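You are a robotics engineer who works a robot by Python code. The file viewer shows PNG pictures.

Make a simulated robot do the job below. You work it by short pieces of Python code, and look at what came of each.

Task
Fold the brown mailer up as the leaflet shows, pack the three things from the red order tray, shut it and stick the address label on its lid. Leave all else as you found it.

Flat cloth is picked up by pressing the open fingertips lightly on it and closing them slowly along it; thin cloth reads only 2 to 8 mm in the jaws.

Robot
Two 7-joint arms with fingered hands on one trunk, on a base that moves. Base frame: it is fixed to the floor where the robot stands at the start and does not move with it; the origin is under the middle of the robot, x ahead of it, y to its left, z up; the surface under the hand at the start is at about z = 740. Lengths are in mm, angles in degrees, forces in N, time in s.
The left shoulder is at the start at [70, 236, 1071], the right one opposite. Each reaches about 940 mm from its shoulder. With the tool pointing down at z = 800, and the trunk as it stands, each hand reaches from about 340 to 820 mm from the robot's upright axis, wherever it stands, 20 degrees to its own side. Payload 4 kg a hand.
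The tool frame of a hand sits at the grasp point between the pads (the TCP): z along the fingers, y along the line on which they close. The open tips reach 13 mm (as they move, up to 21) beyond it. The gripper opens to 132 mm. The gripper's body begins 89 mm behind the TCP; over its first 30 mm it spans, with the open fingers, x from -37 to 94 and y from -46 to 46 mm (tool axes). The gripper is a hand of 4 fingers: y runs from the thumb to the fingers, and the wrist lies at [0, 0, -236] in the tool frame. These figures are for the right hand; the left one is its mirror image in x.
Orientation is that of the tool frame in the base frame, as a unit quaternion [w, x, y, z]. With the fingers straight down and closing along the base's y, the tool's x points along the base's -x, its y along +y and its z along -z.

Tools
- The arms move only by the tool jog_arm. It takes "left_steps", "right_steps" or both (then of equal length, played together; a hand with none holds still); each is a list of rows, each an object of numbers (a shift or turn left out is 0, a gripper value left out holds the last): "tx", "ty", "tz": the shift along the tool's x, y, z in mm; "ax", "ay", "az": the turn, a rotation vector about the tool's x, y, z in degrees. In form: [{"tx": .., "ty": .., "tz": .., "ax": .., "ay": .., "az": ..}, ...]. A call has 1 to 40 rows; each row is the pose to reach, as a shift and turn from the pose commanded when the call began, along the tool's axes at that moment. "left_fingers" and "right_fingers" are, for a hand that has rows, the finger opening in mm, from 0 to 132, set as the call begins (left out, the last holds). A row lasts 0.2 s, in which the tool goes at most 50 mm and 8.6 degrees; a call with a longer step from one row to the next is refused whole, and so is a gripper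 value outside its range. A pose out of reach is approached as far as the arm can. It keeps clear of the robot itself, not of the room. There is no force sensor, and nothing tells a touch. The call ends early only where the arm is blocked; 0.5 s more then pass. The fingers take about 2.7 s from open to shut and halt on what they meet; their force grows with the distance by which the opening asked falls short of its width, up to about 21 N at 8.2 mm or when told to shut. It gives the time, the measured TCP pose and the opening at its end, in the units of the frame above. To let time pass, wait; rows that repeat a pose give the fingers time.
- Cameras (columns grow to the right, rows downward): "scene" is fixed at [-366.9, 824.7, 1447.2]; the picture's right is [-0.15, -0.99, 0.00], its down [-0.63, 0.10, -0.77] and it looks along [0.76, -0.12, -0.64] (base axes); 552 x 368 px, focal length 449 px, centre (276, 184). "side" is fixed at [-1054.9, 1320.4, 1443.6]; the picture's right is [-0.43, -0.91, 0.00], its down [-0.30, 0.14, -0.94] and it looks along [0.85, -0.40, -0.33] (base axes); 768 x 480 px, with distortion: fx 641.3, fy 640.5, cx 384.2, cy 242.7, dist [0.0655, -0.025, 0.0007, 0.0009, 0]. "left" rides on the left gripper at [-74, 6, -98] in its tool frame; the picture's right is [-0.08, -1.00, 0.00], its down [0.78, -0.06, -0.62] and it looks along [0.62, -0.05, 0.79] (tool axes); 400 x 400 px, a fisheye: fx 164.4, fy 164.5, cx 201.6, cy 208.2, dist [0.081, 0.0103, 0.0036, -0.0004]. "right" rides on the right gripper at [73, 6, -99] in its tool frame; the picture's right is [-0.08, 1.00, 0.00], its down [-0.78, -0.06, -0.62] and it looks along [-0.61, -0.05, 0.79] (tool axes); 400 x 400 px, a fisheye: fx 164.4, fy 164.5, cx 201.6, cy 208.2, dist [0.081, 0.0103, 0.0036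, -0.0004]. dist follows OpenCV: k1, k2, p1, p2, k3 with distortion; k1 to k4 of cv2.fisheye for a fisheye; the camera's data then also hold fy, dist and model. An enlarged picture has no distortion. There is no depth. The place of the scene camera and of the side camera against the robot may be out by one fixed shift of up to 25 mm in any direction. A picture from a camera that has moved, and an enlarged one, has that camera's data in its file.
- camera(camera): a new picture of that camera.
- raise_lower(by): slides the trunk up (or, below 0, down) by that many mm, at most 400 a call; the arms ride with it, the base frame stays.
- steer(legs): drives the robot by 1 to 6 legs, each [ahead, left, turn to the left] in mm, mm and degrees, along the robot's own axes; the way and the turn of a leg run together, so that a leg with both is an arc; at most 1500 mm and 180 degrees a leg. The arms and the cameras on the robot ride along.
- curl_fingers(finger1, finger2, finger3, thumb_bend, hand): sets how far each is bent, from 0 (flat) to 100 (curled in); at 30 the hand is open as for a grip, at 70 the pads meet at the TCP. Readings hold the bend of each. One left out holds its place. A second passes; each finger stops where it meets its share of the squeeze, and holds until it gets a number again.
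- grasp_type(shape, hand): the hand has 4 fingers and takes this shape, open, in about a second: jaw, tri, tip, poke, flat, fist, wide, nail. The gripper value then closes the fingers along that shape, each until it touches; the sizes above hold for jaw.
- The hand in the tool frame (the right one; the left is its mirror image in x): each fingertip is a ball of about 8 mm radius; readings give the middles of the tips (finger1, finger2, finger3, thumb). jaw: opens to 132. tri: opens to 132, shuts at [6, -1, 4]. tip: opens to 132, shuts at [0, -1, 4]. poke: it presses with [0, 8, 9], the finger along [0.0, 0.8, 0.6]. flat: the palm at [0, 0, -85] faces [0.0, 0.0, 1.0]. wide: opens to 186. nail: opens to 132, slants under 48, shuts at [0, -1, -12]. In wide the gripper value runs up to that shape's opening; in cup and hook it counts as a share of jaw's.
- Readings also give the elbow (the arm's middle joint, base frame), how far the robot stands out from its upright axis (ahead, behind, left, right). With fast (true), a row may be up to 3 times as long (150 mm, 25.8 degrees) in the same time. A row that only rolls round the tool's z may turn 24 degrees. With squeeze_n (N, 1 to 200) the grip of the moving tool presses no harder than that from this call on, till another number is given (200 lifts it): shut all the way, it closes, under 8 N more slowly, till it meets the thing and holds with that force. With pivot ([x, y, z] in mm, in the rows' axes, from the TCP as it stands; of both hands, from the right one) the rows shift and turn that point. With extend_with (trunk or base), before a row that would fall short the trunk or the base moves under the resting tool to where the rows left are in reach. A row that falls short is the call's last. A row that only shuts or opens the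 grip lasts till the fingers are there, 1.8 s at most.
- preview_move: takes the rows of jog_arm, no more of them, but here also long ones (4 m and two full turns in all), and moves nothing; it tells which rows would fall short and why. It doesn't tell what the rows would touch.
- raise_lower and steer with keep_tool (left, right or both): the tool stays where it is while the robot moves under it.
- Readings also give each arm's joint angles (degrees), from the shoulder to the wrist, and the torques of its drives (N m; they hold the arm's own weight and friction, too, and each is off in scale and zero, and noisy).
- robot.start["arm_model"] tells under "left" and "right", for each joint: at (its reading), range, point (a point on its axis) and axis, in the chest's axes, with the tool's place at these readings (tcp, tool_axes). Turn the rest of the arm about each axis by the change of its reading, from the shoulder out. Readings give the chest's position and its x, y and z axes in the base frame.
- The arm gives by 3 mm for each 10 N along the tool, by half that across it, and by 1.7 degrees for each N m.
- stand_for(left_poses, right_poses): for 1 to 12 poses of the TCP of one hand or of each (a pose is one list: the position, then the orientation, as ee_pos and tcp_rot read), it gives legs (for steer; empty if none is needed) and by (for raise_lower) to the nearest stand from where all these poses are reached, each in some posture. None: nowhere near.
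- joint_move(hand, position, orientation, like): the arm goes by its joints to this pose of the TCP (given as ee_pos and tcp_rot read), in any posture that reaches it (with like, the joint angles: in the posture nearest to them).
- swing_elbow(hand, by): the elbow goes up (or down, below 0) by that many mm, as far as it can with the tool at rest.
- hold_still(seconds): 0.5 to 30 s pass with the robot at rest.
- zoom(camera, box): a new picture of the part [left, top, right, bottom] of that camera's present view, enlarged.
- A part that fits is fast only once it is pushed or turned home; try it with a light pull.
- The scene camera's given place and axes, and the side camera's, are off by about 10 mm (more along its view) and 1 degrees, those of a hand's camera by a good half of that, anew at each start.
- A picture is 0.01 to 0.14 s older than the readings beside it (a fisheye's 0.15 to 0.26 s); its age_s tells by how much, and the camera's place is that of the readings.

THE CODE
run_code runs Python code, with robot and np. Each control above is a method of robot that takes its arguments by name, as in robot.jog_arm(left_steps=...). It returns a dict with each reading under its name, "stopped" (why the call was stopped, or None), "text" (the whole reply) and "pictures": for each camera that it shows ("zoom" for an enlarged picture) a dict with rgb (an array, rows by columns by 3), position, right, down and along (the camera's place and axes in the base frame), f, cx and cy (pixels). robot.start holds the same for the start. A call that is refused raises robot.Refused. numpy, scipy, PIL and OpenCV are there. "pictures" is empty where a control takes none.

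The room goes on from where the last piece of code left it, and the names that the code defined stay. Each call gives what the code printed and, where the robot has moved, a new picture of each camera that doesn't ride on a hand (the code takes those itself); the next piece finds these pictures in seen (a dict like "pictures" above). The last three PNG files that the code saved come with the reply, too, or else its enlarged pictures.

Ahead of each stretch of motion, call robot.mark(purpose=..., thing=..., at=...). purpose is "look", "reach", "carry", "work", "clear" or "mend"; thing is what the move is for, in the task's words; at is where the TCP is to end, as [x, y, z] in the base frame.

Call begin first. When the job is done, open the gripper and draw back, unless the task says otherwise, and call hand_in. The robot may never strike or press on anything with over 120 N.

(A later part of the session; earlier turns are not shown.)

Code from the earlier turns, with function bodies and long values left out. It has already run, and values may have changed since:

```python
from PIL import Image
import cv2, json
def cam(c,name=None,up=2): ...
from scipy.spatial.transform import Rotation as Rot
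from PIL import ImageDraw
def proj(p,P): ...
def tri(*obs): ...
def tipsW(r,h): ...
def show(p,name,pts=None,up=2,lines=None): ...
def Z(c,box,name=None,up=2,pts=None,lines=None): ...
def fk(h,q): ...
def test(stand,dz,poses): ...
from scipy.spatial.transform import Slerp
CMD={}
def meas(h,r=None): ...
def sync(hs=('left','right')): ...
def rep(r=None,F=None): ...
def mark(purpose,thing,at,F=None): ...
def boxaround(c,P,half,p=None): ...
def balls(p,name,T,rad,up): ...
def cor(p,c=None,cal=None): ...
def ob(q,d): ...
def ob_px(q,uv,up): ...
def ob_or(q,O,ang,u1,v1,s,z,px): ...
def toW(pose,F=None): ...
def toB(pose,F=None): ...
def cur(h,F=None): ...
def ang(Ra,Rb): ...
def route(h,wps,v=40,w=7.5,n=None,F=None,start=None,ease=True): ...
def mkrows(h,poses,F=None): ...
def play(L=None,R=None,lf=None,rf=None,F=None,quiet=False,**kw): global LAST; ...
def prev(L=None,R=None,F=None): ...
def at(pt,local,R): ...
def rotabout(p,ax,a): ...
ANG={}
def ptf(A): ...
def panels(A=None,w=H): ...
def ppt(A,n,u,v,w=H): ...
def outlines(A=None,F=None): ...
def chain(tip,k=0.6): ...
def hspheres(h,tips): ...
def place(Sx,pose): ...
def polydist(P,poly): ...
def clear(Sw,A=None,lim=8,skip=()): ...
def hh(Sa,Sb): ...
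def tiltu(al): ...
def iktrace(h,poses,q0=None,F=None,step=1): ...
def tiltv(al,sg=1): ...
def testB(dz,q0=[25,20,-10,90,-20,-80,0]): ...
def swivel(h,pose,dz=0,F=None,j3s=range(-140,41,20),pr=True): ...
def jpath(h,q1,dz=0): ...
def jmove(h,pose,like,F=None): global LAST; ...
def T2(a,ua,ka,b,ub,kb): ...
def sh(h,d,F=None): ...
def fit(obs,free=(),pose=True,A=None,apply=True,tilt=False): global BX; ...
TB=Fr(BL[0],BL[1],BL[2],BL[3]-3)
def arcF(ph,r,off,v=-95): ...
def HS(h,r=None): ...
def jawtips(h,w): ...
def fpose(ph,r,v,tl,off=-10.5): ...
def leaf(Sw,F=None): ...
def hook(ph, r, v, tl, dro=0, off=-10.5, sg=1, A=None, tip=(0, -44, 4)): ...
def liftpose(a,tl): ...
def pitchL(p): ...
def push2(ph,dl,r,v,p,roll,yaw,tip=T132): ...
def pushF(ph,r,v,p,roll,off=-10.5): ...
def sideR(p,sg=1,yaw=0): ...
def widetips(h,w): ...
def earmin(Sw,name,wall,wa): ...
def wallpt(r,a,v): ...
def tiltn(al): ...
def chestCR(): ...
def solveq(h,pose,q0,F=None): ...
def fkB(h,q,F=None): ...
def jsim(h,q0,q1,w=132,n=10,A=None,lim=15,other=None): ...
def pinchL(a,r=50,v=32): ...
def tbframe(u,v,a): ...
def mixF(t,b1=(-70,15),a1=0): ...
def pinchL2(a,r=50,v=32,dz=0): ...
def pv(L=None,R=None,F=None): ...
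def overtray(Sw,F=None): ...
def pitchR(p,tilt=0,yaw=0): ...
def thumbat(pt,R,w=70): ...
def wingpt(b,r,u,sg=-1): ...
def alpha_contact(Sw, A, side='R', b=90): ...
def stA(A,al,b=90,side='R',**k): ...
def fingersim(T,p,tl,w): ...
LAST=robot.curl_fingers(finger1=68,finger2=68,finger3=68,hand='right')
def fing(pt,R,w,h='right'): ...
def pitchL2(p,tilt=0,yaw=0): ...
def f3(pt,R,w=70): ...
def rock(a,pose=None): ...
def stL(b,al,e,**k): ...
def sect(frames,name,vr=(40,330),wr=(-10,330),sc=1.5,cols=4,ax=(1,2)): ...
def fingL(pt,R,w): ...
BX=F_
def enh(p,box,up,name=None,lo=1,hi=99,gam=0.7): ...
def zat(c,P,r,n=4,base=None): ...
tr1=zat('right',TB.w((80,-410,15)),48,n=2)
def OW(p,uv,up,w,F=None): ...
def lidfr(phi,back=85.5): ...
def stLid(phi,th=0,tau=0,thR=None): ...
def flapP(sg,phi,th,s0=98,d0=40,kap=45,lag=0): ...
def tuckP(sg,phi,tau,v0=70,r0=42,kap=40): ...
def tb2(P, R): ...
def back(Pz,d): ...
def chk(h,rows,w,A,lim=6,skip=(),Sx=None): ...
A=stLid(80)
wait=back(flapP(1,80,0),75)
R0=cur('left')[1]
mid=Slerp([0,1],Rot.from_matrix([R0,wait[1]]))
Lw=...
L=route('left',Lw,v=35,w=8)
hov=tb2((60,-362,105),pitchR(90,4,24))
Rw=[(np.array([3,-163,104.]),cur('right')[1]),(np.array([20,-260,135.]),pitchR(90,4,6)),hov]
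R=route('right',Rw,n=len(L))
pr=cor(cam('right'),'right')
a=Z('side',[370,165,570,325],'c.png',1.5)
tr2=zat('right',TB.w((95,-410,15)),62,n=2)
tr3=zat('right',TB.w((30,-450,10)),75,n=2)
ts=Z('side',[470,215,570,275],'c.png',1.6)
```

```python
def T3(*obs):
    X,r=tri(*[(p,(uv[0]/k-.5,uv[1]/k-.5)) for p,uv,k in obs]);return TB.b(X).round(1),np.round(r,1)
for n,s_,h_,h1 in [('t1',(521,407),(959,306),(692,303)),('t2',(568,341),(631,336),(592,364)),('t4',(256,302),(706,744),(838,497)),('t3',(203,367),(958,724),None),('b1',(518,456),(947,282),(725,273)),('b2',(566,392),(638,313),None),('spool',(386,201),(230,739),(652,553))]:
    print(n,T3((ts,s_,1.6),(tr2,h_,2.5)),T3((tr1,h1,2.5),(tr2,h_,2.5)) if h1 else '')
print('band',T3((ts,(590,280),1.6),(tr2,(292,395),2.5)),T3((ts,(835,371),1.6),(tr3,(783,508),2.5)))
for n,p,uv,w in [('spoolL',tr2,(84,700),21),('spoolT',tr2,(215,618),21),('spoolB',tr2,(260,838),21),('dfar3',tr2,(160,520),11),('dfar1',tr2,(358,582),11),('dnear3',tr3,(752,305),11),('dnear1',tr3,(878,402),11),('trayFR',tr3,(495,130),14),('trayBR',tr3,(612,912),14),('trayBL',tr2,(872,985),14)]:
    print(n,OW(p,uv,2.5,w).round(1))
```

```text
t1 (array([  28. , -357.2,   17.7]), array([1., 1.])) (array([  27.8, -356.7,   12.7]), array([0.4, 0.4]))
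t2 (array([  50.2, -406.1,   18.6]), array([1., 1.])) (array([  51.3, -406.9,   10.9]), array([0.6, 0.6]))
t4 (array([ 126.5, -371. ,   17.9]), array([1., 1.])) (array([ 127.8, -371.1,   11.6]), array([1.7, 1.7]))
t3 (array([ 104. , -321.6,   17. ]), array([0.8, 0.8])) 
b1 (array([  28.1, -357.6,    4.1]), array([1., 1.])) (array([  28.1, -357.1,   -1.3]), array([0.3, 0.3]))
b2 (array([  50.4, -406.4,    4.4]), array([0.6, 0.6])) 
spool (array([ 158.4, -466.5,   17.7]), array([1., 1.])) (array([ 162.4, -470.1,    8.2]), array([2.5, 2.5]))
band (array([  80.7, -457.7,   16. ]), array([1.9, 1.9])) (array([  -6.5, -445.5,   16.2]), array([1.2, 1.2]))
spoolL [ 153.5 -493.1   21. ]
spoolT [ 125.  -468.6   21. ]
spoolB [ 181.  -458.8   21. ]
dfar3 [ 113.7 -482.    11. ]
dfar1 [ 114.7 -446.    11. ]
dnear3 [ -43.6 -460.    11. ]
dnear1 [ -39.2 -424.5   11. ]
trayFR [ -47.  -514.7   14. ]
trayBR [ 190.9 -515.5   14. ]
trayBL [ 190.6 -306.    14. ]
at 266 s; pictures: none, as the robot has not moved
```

```python
BLUE=np.array([77.2,-364.0]);ya=24.9;e1=np.array([np.cos(np.radians(ya)),np.sin(np.radians(ya))])
g=np.r_[BLUE-7*e1,18.8];Rg=pitchR(90,1,ya)
G=tb2(g,Rg);R=route('right',[tb2(g+(0,0,30),Rg),G],v=26)
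print(len(R),pv(None,R))
mark('reach','box of cage clips in the red order tray',G[0])
play(R=R,rf=65)
pr=cor(cam('right'),'right'); show(pr,'a.png',None,2)
ts2=Z('side',[470,215,570,275],'c.png',1.2)
e=meas('right')[0]-CMD['right'][0]
print(e)
```

```text
5 every row is in reach
left tcp [ 54.5 197.8 225.6] err [-1.2 -1.5  0.6] [-0.1  0.  -0.2] w 32.2 q [ 111   72 -123   93  -47   44  -61] elb [-285.  426.  523.]
   tips [[34.1, 210.2, 201.5], [30.8, 195.3, 218.1], [28.5, 178.2, 234.0], [81.9, 195.3, 227.6]]
right tcp [ 117.1 -420.3   17.6] err [-0.9  0.6 -1.2] [-0.1  0.2 -0.1] w 63.5 q [  92   32 -127   73  -55   11   19] elb [-112. -524.  481.]
   tips [[79.5, -393.8, 11.2], [99.5, -385.0, 12.2], [121.9, -375.4, 13.0], [134.4, -458.8, 13.1]]
[-0.98  0.31 -1.15]
at 267 s; pictures: scene, side, a.png, c.png
```

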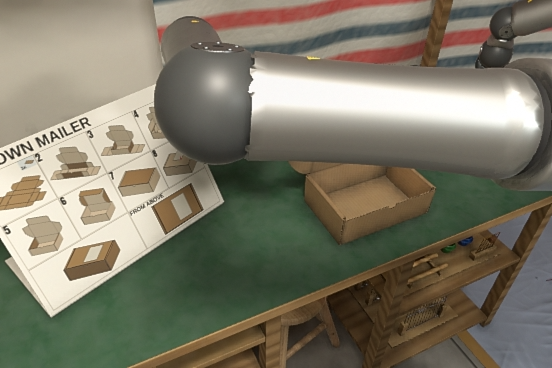

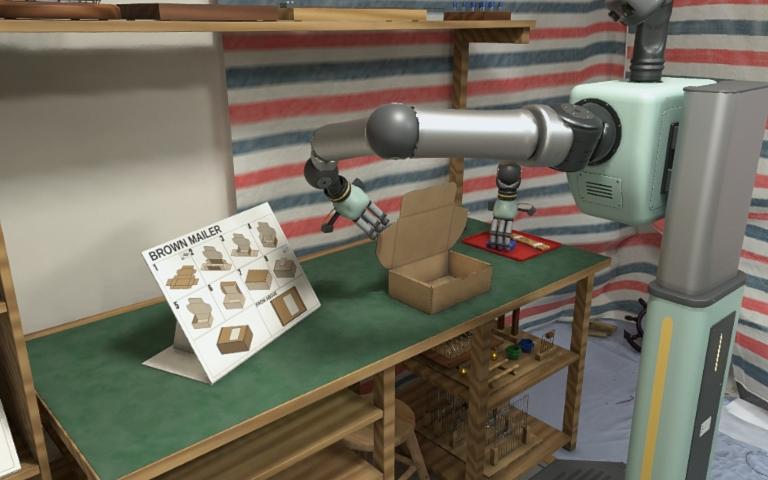

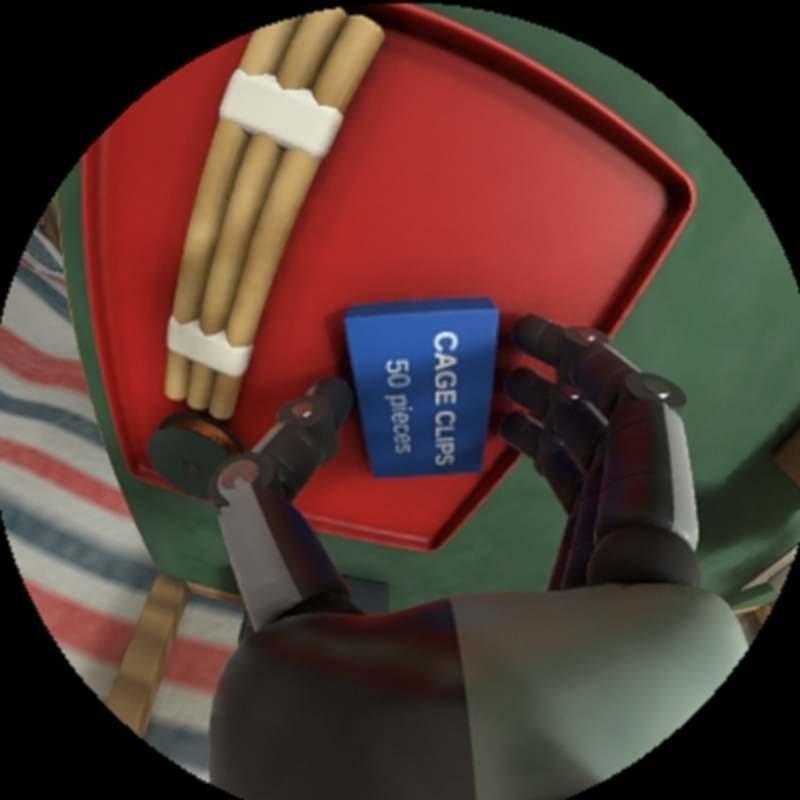

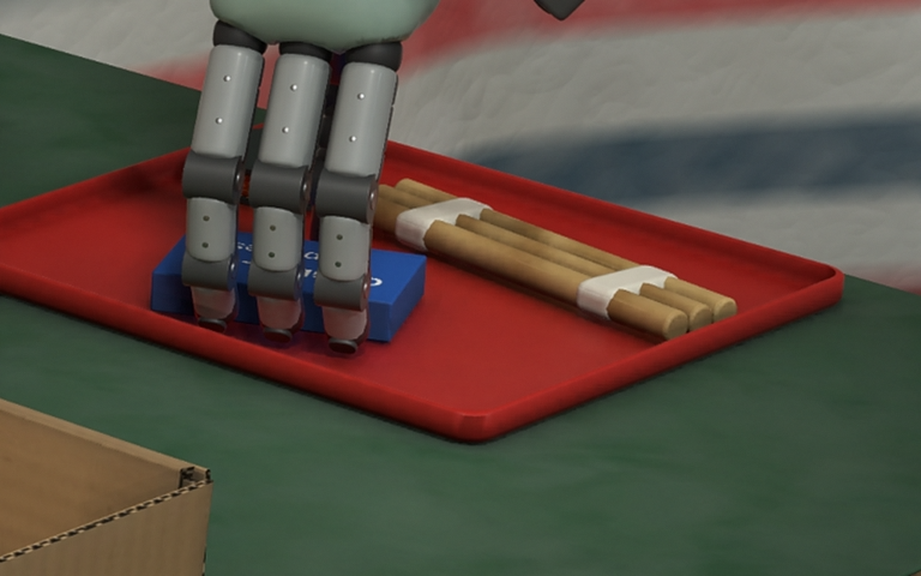

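```python
play(R=[cur('right')],rf=40,quiet=True)
print(LAST['right_gripper_width'],BX.b(tipsW(LAST,'right')).round(1))
obs=[(a,(253,240),1.5,'lid',(300,107,3)),(a,(508,173),1.5,'lid',(300,-107,3)),(a,(571,198),1.5,'dustR',(270,-172,1.5)),(a,(408,552),1.5,'front',(-150,114.5,1.5)),(a,(680,454),1.5,'front',(-150,-114.5,1.5)),
(a,(401,675),1.5,'base',(-77,117.8,0.5)),(a,(213,590),1.5,'base',(77,117.8,0.5)),(a,(670,566),1.5,'base',(-77,-117,0.5)),(a,(222,468),1.5,'back',(151,107,1.5)),(a,(480,383),1.5,'back',(151,-107,3)),(a,(153,398),1.5,'dustL',(217,172,1.5)),(a,(293,126),1.5,'tuck',(369,80,1.5)),(a,(495,76),1.5,'tuck',(369,-80,1.5))]
F_,a_=fit(obs,free=('front','back','lid','tuck'),A=stLid(80),apply=False)
show(a,'c.png',None,1.5,outlines(a_,F_))
```

```text
49.6 [[  82.  -399.6   12.1]
 [ 103.1 -390.3   12.7]
 [ 124.7 -381.8   13.3]
 [ 131.  -450.9   15.2]]
res [0.1 1.3 0.6 1.1 1.  2.2 2.  0.3 0.9 4.1 2.6 5.7 1.6]
box in table frame [-46.9  53.2   0. ] -0.66  {'front': 86.8, 'back': 85.6, 'lid': 13.3, 'tuck': -0.5}
at 268 s; pictures: scene, side, c.png
```

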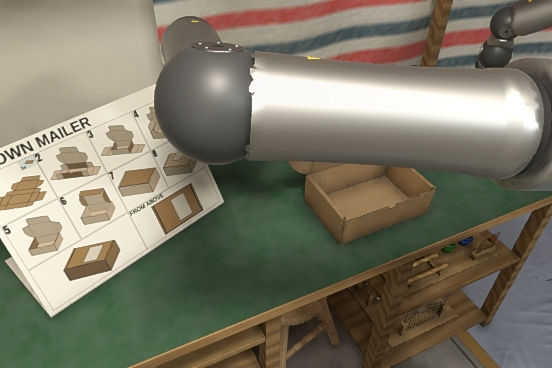

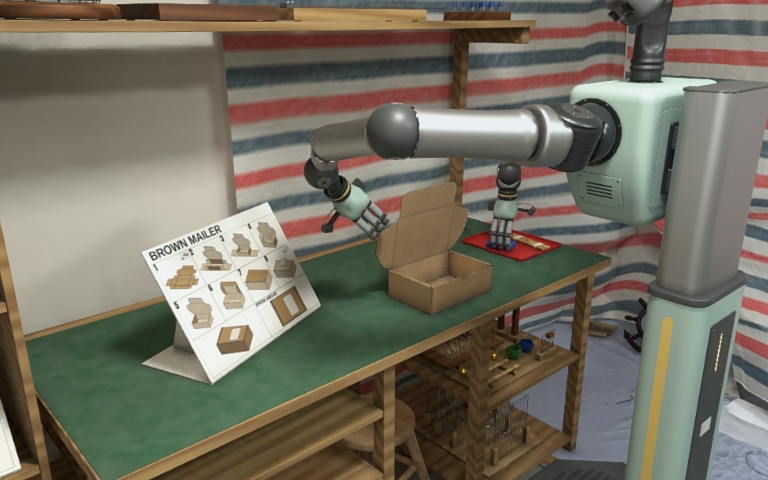

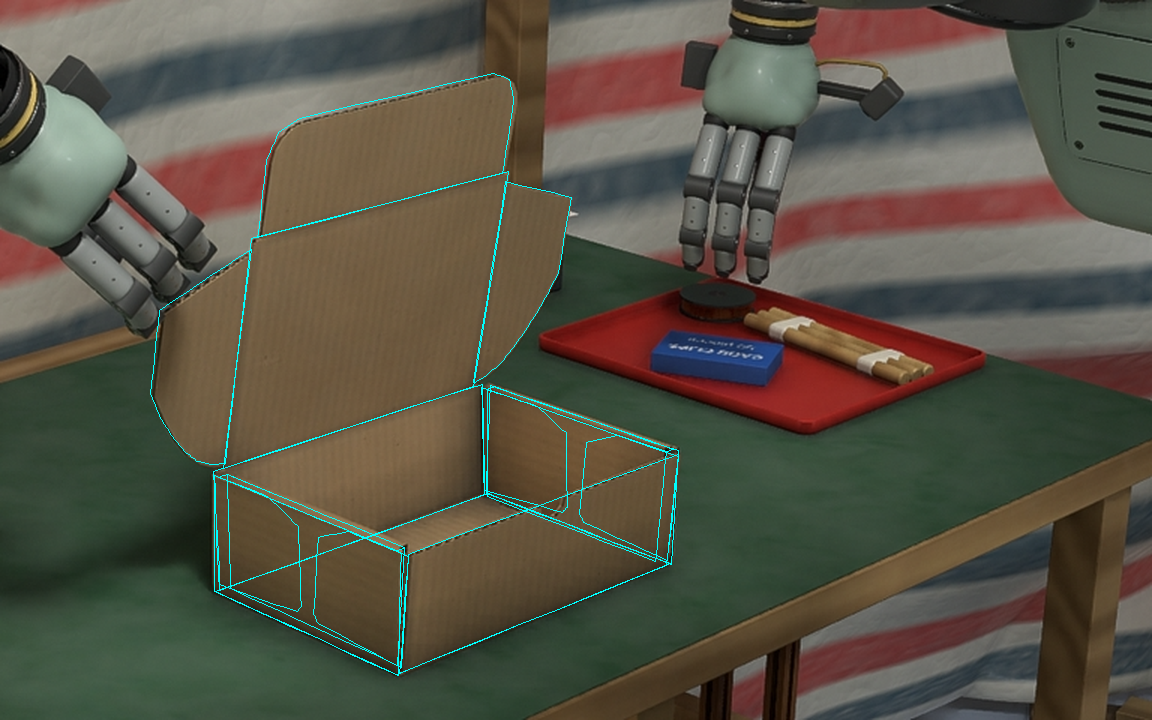

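```python
ANG.update(front=86,back=85.6,lid=13.3);A=stLid(81)
p0,R0=cur('right')
Pl=(np.array([-7,29,17.6]),pitchR(90,1,0))
Rw=[(p0+(0,0,25),R0),(p0+(-25,45,95),pitchR(90,4,19)),(np.array([-10,-200,128.]),pitchR(90,8,8)),(np.array([-18,-50,124.]),pitchR(90,8,0)),(np.array([-14,22,92.]),pitchR(90,5,0)),(Pl[0]+(0,0,22),Pl[1])]
R=route('right',Rw,v=40)+route('right',[Pl],n=3,start=Rw[-1])
Sx=hspheres('right',jawtips('right',52));Sx=np.vstack([Sx,[[x,y,7,7,4] for x in (-42,28) for y in (-20,20)]])
print(len(R),pv(None,R));chk('right',R,52,A,8,Sx=Sx)
print(clear(place(hspheres('right',jawtips('right',66)),Pl),A,12))
```

```text
20 every row is in reach
  right 18 [-7. 29. 25.] {'base': ('body', 7.4)}
  right 19 [-7. 29. 18.] {'base': ('body', 0.1), 'table': ('body', 3.1)}
{'base': ('tip1', 1.3), 'table': ('tip1', 4.3)}
at 268 s; pictures: scene, side
```

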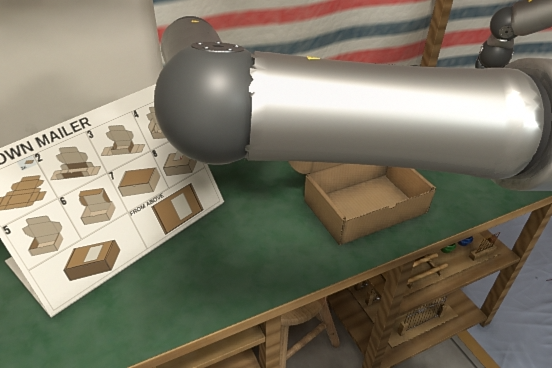

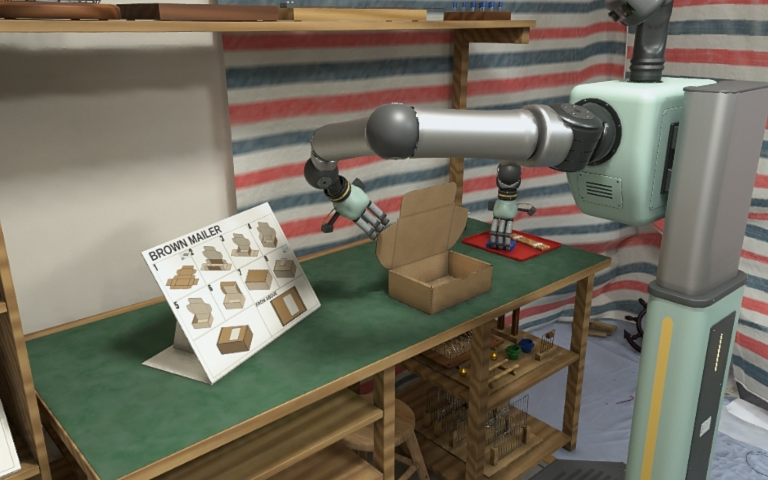

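```python
mark('carry','box of cage clips',Pl[0])
play(R=R)
pr=cor(cam('right'),'right'); show(pr,'a.png',None,2)
a=Z('side',[370,165,570,325],'c.png',1.3)
```

```text
left tcp [ 54.6 198.2 225.5] err [-1.  -1.   0.5] [-0.1  0.  -0.2] w 32.2 q [ 111   72 -123   93  -47   43  -61] elb [-284.  430.  521.]
   tips [[34.3, 210.7, 201.4], [31.0, 195.8, 218.0], [28.6, 178.7, 233.9], [82.0, 195.8, 227.5]]
right tcp [-5.6 27.9 16.9] err [ 1.4 -1.1 -0.7] [ 0.2 -0.1  0.2] w 49.5 q [  85  -20 -117   60  -65    7   83] elb [-105. -218.  443.]
   tips [[-28.7, 61.5, 11.4], [-5.7, 61.2, 12.2], [17.5, 59.8, 12.8], [-5.6, -5.6, 14.1]]
at 273 s; pictures: scene, side, a.png, c.png
```

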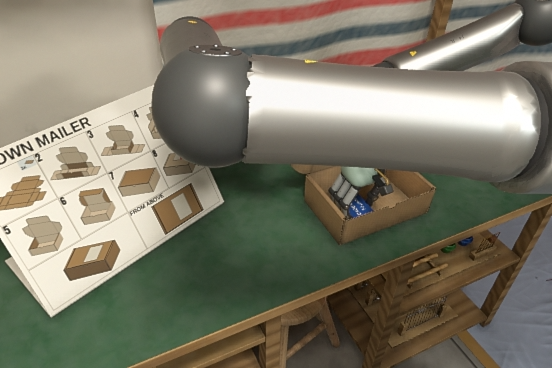

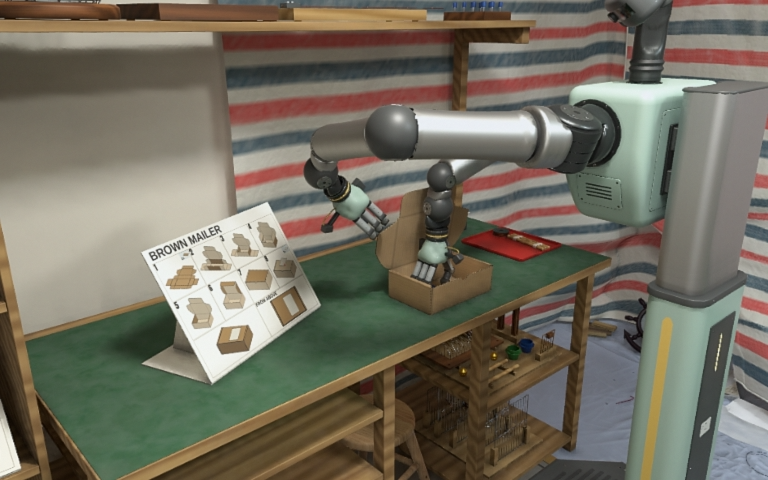

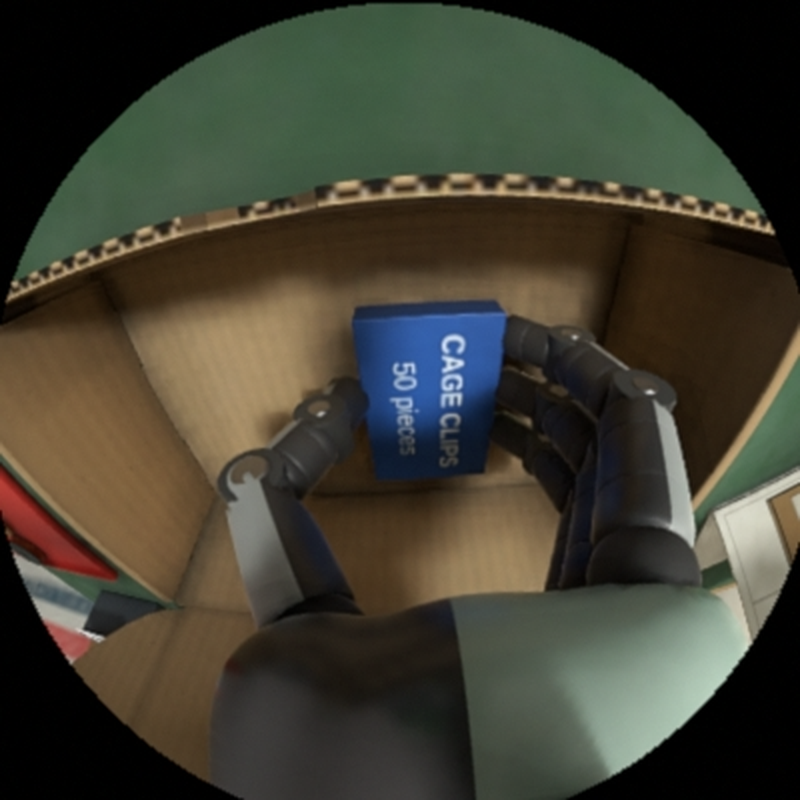

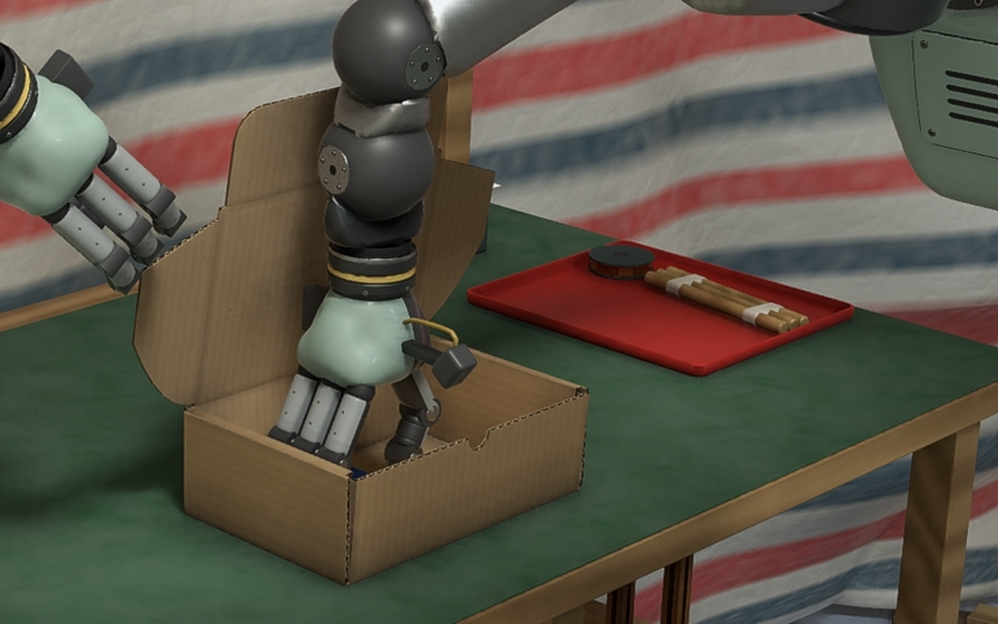

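```python
def ortho2(p,ur,vr,w,sc=5,F=None,grid=10):
    F=F or TB
    us=np.arange(ur[1],ur[0],-1/sc);vs=np.arange(vr[1],vr[0],-1/sc);U,V=np.meshgrid(us,vs,indexing='ij')
    uv=proj(p,F.w(np.c_[U.ravel(),V.ravel(),np.full(U.size,w)])).reshape(*U.shape,2).astype(np.float32)
    im=Image.fromarray(cv2.remap(np.asarray(p['rgb']).astype(np.uint8),uv[...,0],uv[...,1],cv2.INTER_CUBIC));d=ImageDraw.Draw(im)
    for u in range(int(np.ceil(ur[0]/grid))*grid,int(ur[1]),grid):
        y=(ur[1]-u)*sc;d.line([(0,y),(8,y)],fill='yellow');d.text((10,y-5),str(u),fill='yellow')
        for v in range(int(np.ceil(vr[0]/grid))*grid,int(vr[1]),grid):
            x=(vr[1]-v)*sc;d.point([(x,y),(x+1,y),(x,y+1),(x+1,y+1)],fill='cyan')
    for v in range(int(np.ceil(vr[0]/grid))*grid,int(vr[1]),grid):
        x=(vr[1]-v)*sc;d.line([(x,0),(x,8)],fill='yellow');d.text((x-10,10),str(v),fill='yellow')
    return im
import cv2
ts=Z('side',[478,220,528,252],'c.png',1.5)
I1=ortho2(tr3,(90,215),(-535,-400),11.5,5);I2=ortho2(tr3,(90,215),(-535,-400),17.7,5)
im=Image.new('RGB',(I1.width*2,I1.height));im.paste(I1,(0,0));im.paste(I2,(I1.width,0));im.save('a.png')
I1=ortho2(ts,(90,215),(-535,-400),11.5,5);I2=ortho2(ts,(90,215),(-535,-400),17.7,5)
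im=Image.new('RGB',(I1.width*2,I1.height));im.paste(I1,(0,0));im.paste(I2,(I1.width,0));im.save('b.png')
```

```text
at 273 s; pictures: c.png, a.png, b.png
```

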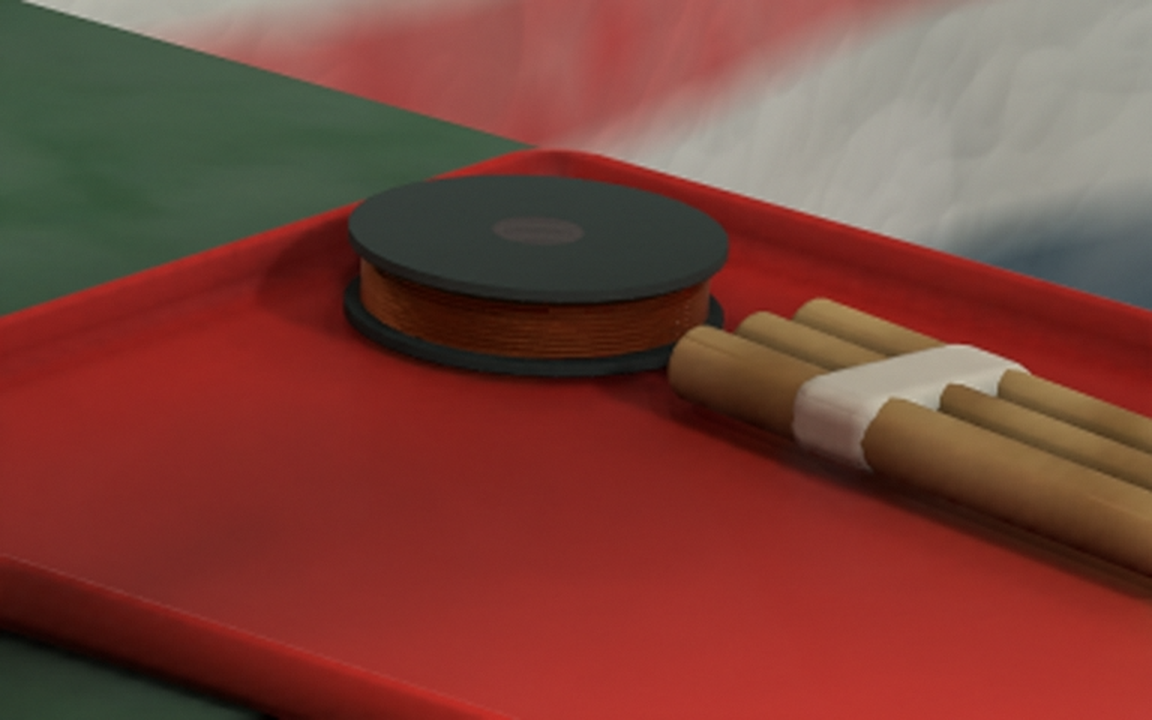

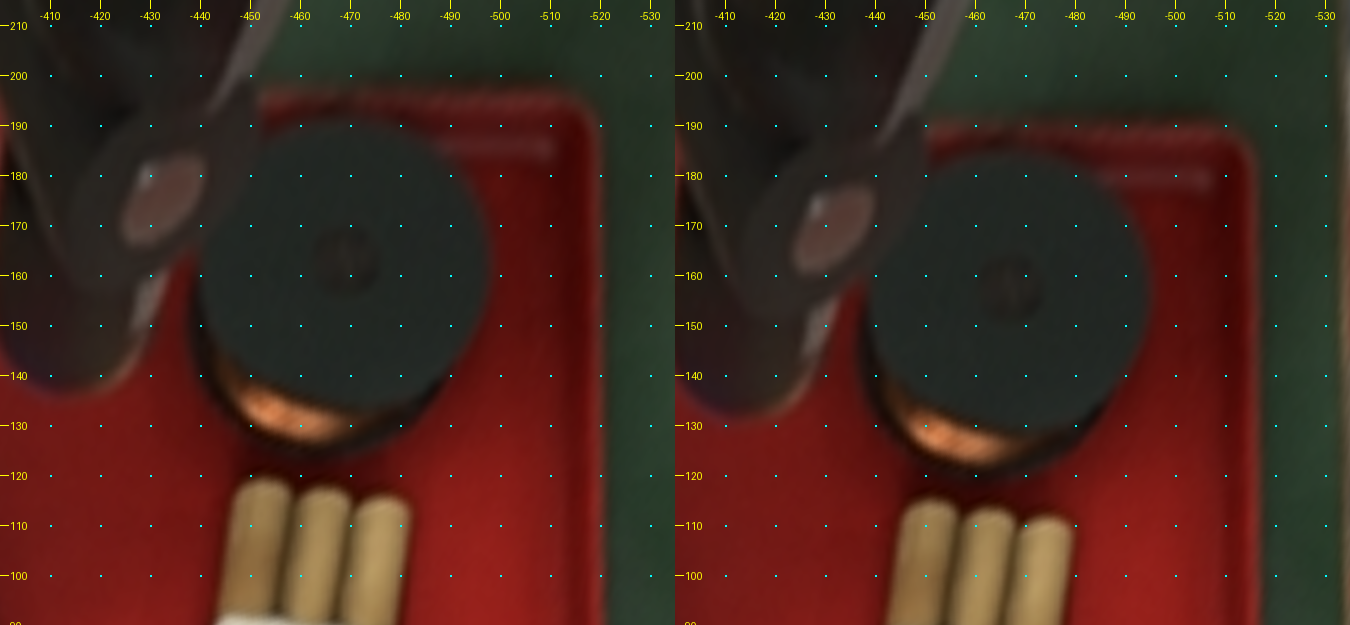

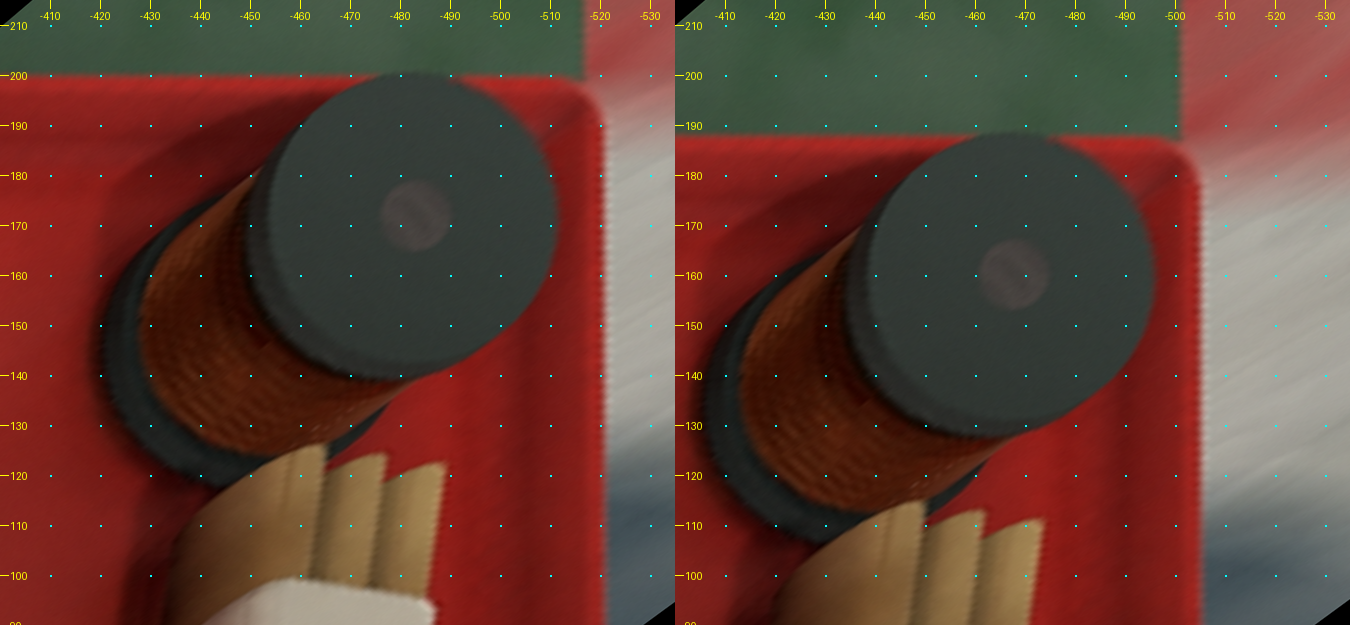

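```python
p0,R0=cur('right')
for tl in (2,4,6):
    Rg=pitchR(90,tl,-4);g=np.array([158.0,-465.0,20.0]);G=tb2(g,Rg)
    Rw=[(p0+(0,0,30),R0),(np.array([-14,20,92.]),pitchR(90,5,0)),(np.array([-18,-50,118.]),pitchR(90,8,0)),(np.array([-5,-220,122.]),pitchR(90,8,0)),tb2(g+(-45,50,75),pitchR(90,tl+2,-3)),tb2(g+(0,0,38),Rg)]
    R=[(p0,R0),(p0+(0,0,2),R0)]+route('right',Rw,v=44,start=(p0+(0,0,2),R0))
    R2=route('right',[G],n=4,start=Rw[-1])
    print(tl,len(R),pv(None,R+R2))
chk('right',R,65,A,8)
```

```text
2 20 every row is in reach
4 20 every row is in reach
6 20 every row is in reach
  right 0 [-7. 29. 18.] {'base': ('tip1', 1.2), 'table': ('tip1', 4.2)}
  right 1 [-7. 29. 20.] {'base': ('tip1', 3.2), 'table': ('tip1', 6.2)}
at 273 s; pictures: scene, side
```

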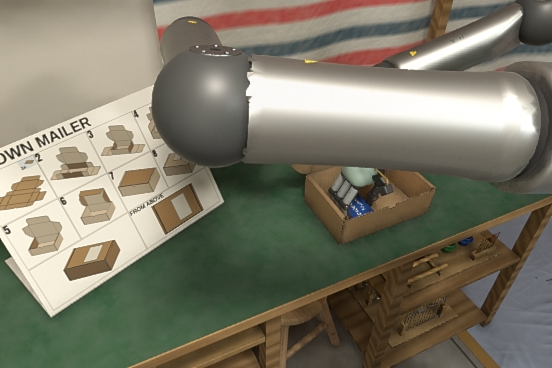

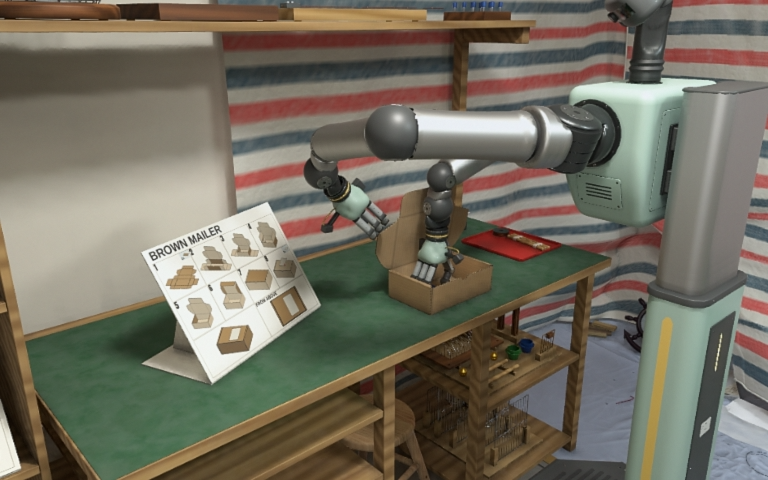

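```python
tl=3;Rg=pitchR(90,tl,-4);g=np.array([158.0,-465.0,19.8]);G=tb2(g,Rg)
Rw=[(p0+(0,0,30),R0),(np.array([-14,20,92.]),pitchR(90,5,0)),(np.array([-18,-50,118.]),pitchR(90,8,0)),(np.array([-5,-220,122.]),pitchR(90,8,0)),tb2(g+(-45,50,75),pitchR(90,tl+2,-3)),tb2(g+(0,0,30),Rg)]
R=[(p0,R0),(p0+(0,0,2),R0)]+route('right',Rw,v=44,start=(p0+(0,0,2),R0))
mark('reach','wire spool in the red order tray',G[0])
play(R=R,rf=65)
pr=cor(cam('right'),'right'); show(pr,'a.png',[TB.w((158.5,-467,17.7))],2.5);ptr4=pr
ts=Z('side',[478,212,538,252],'c.png',1.3)
print(TB.b(tipsW(LAST,'right')).round(1))
```

```text
left tcp [ 54.6 197.7 225.6] err [-1.1 -1.5  0.6] [-0.1  0.  -0.2] w 32.2 q [ 112   72 -124   93  -47   44  -61] elb [-286.  428.  522.]
   tips [[34.2, 210.2, 201.5], [30.9, 195.3, 218.1], [28.6, 178.2, 234.0], [82.0, 195.3, 227.6]]
right tcp [ 205.  -519.3   51.1] err [-0.2 -0.5  1.3] [ 0.   0.  -0.1] w 64.3 q [  88   24 -130   37  -58   29   27] elb [ -92. -484.  457.]
   tips [[184.8, -478.2, 44.2], [207.8, -479.2, 46.3], [231.2, -479.8, 48.0], [202.3, -561.2, 48.3]]
[[ 137.6 -424.4   44.2]
 [ 160.6 -425.4   46.3]
 [ 184.1 -426.1   48. ]
 [ 155.1 -507.4   48.3]]
at 279 s; pictures: scene, side, a.png, c.png
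```

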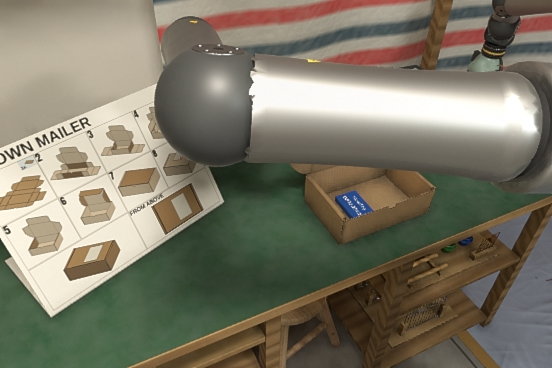

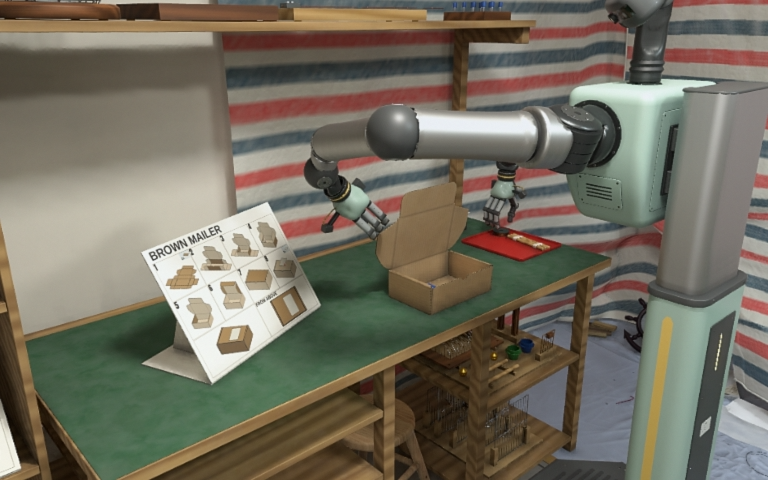

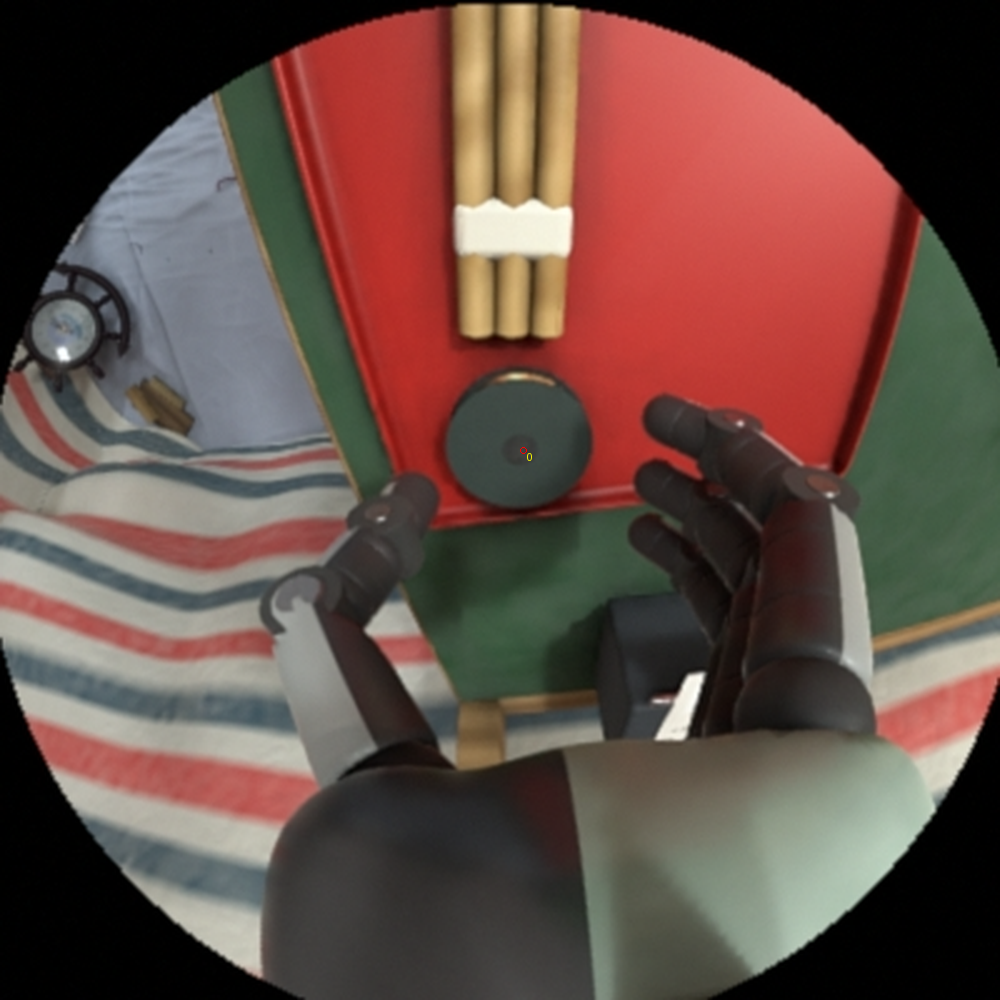

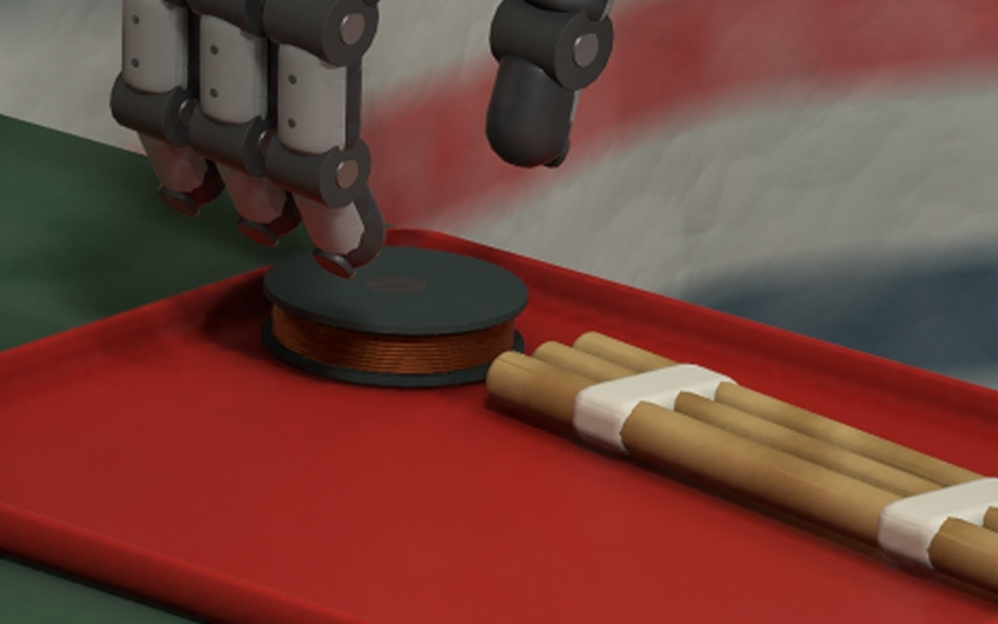

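```python
Rg=pitchR(88.6,2.5,-4);g=np.array([158.2,-464.4,18.2]);G=tb2(g,Rg)
play(R=route('right',[G],n=4),quiet=True)
t=TB.b(tipsW(LAST,'right'));print(t.round(1))
if t[:,2].max()<17.5:
    play(R=[cur('right')],rf=40,quiet=True);print(LAST['right_gripper_width'],TB.b(tipsW(LAST,'right')).round(1))
pr=cor(cam('right'),'right'); show(pr,'a.png',None,2)
ts=Z('side',[478,212,538,252],'c.png',1.3)
```

```text
[[ 139.  -422.5   12.7]
 [ 162.  -423.6   14.6]
 [ 185.5 -424.4   16.1]
 [ 156.3 -505.7   15. ]]
48.0 [[ 138.6 -435.5   14. ]
 [ 162.2 -427.    13.8]
 [ 185.  -433.5   15.3]
 [ 157.4 -495.2   15.3]]
at 282 s; pictures: scene, side, a.png, c.png
```

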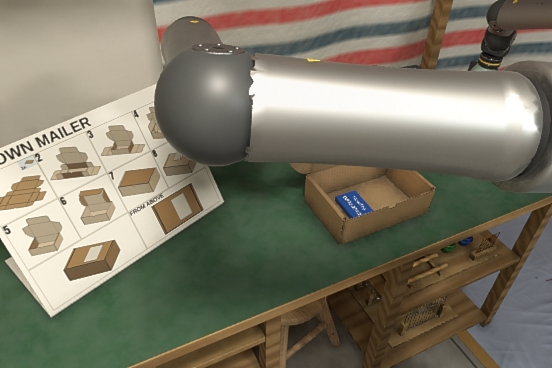

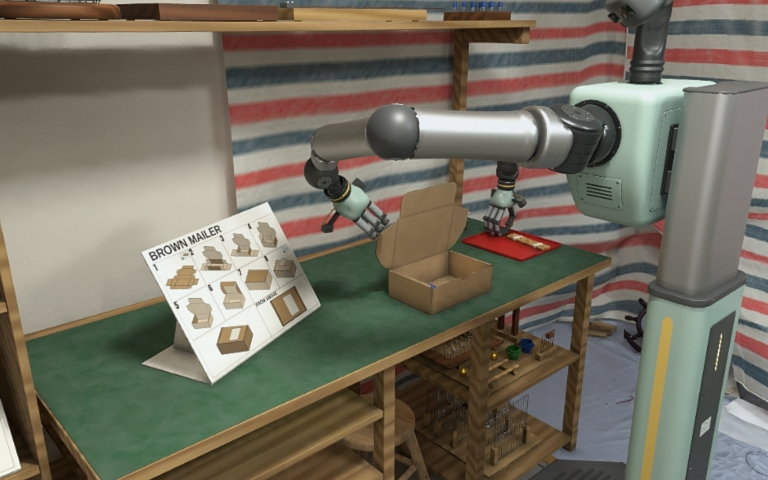

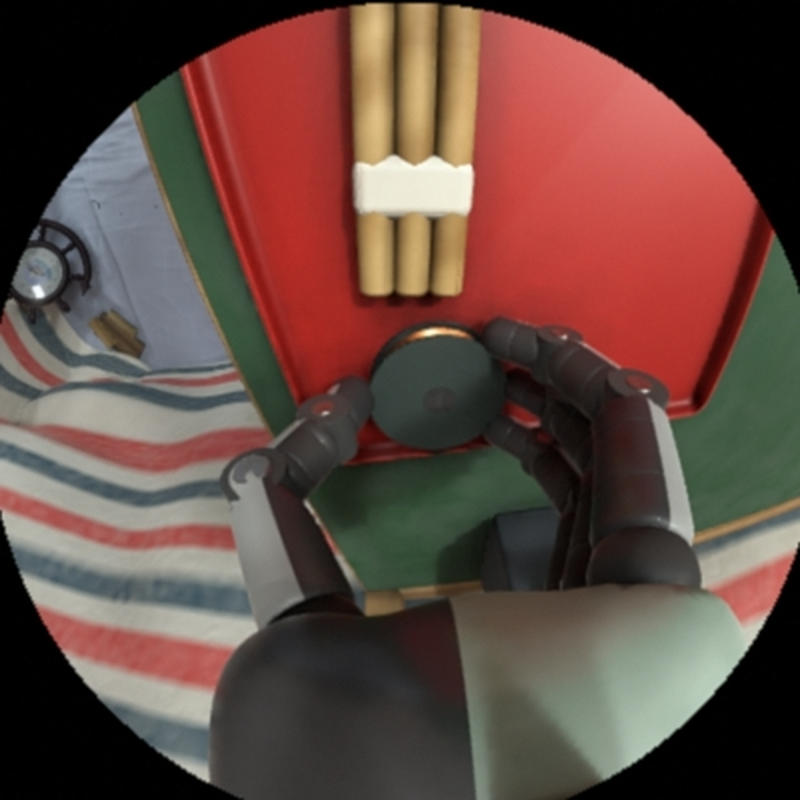

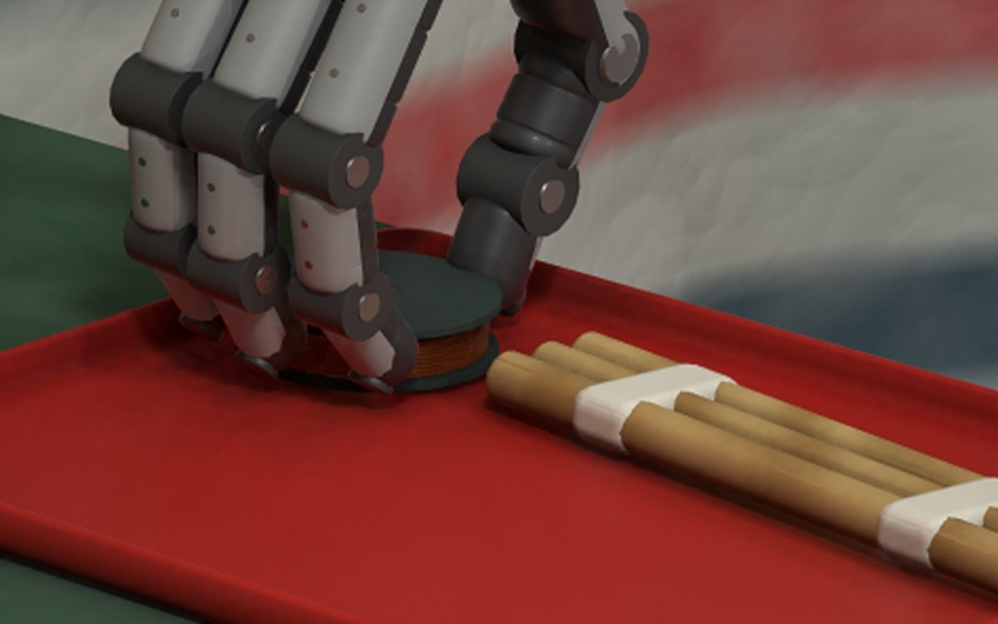

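```python
p0,R0=cur('right')
Rp=pitchR(90,2.5,84)
Pl=(np.array([-2,-46,18.2]),Rp)
Rw=[(p0+(0,0,25),R0),(p0+(-40,50,90),pitchR(90,4,8)),(np.array([15,-270,128.]),pitchR(92,4,45)),(np.array([-22,-130,124.]),pitchR(94,3,78)),(np.array([-18,-54,100.]),pitchR(94,2.5,84)),(np.array([-5,-46,55.]),pitchR(92,2.5,84)),(Pl[0]+(0,0,16),Rp)]
R=route('right',Rw,v=40,w=8)+route('right',[Pl],n=3,start=Rw[-1])
Sx=hspheres('right',jawtips('right',56))
print(len(R),pv(None,R));chk('right',R,56,A,9,Sx=Sx)
print(clear(place(hspheres('right',jawtips('right',66)),Pl),A,12))
```

```text
22 every row is in reach
  right 18 [ -2. -46.  34.] {'tuck': ('wrist', 5.0)}
  right 19 [ -2. -46.  29.] {'tuck': ('wrist', 5.8)}
  right 20 [ -2. -46.  24.] {'base': ('tip1', 6.6), 'tuck': ('wrist', 6.7)}
  right 21 [ -2. -46.  18.] {'base': ('tip1', 1.3), 'front': ('f1', 8.9), 'tuck': ('wrist', 7.5), 'table': ('tip1', 4.3)}
{'base': ('tip1', 1.3), 'front': ('f1', 7.2), 'tuck': ('wrist', 7.5), 'table': ('tip1', 4.3)}
at 282 s; pictures: scene, side
```

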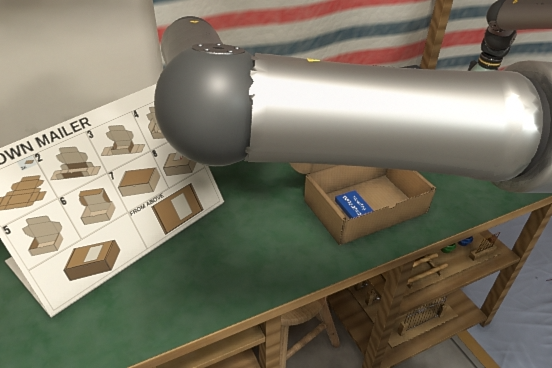

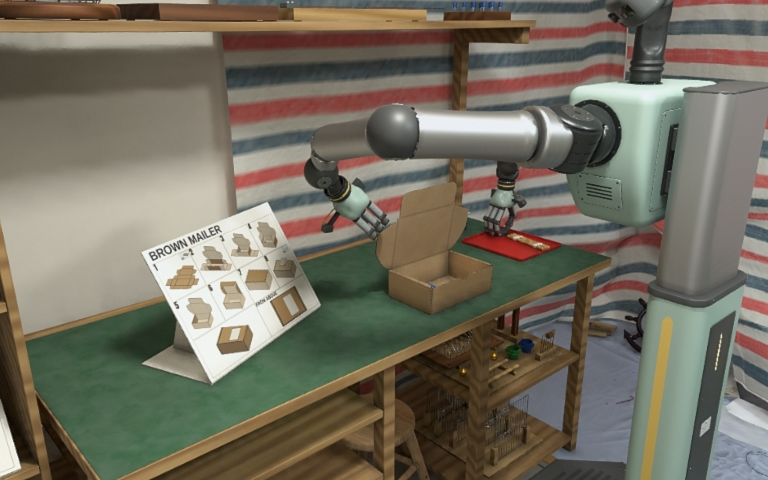

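```python
mark('carry','wire spool',Pl[0])
play(R=R)
pr=cor(cam('right'),'right'); show(pr,'a.png',None,2)
a=Z('side',[370,165,570,325],'c.png',1.3)
```

```text
left tcp [ 54.5 198.  225.6] err [-1.2 -1.3  0.6] [-0.1  0.  -0.2] w 32.2 q [ 111   72 -123   93  -47   44  -61] elb [-285.  430.  521.]
   tips [[34.1, 210.4, 201.5], [30.8, 195.6, 218.1], [28.5, 178.4, 234.0], [81.8, 195.5, 227.6]]
right tcp [ -2.6 -43.5  17.9] err [-0.6  2.5 -0.3] [-0.   0.1  0.1] w 47.0 q [  88   -6 -118   78  -59    4    1] elb [ -77. -300.  464.]
   tips [[-31.3, -63.2, 12.8], [-38.5, -40.2, 12.7], [-29.7, -17.5, 14.8], [30.7, -46.6, 15.3]]
at 287 s; pictures: scene, side, a.png, c.png
```

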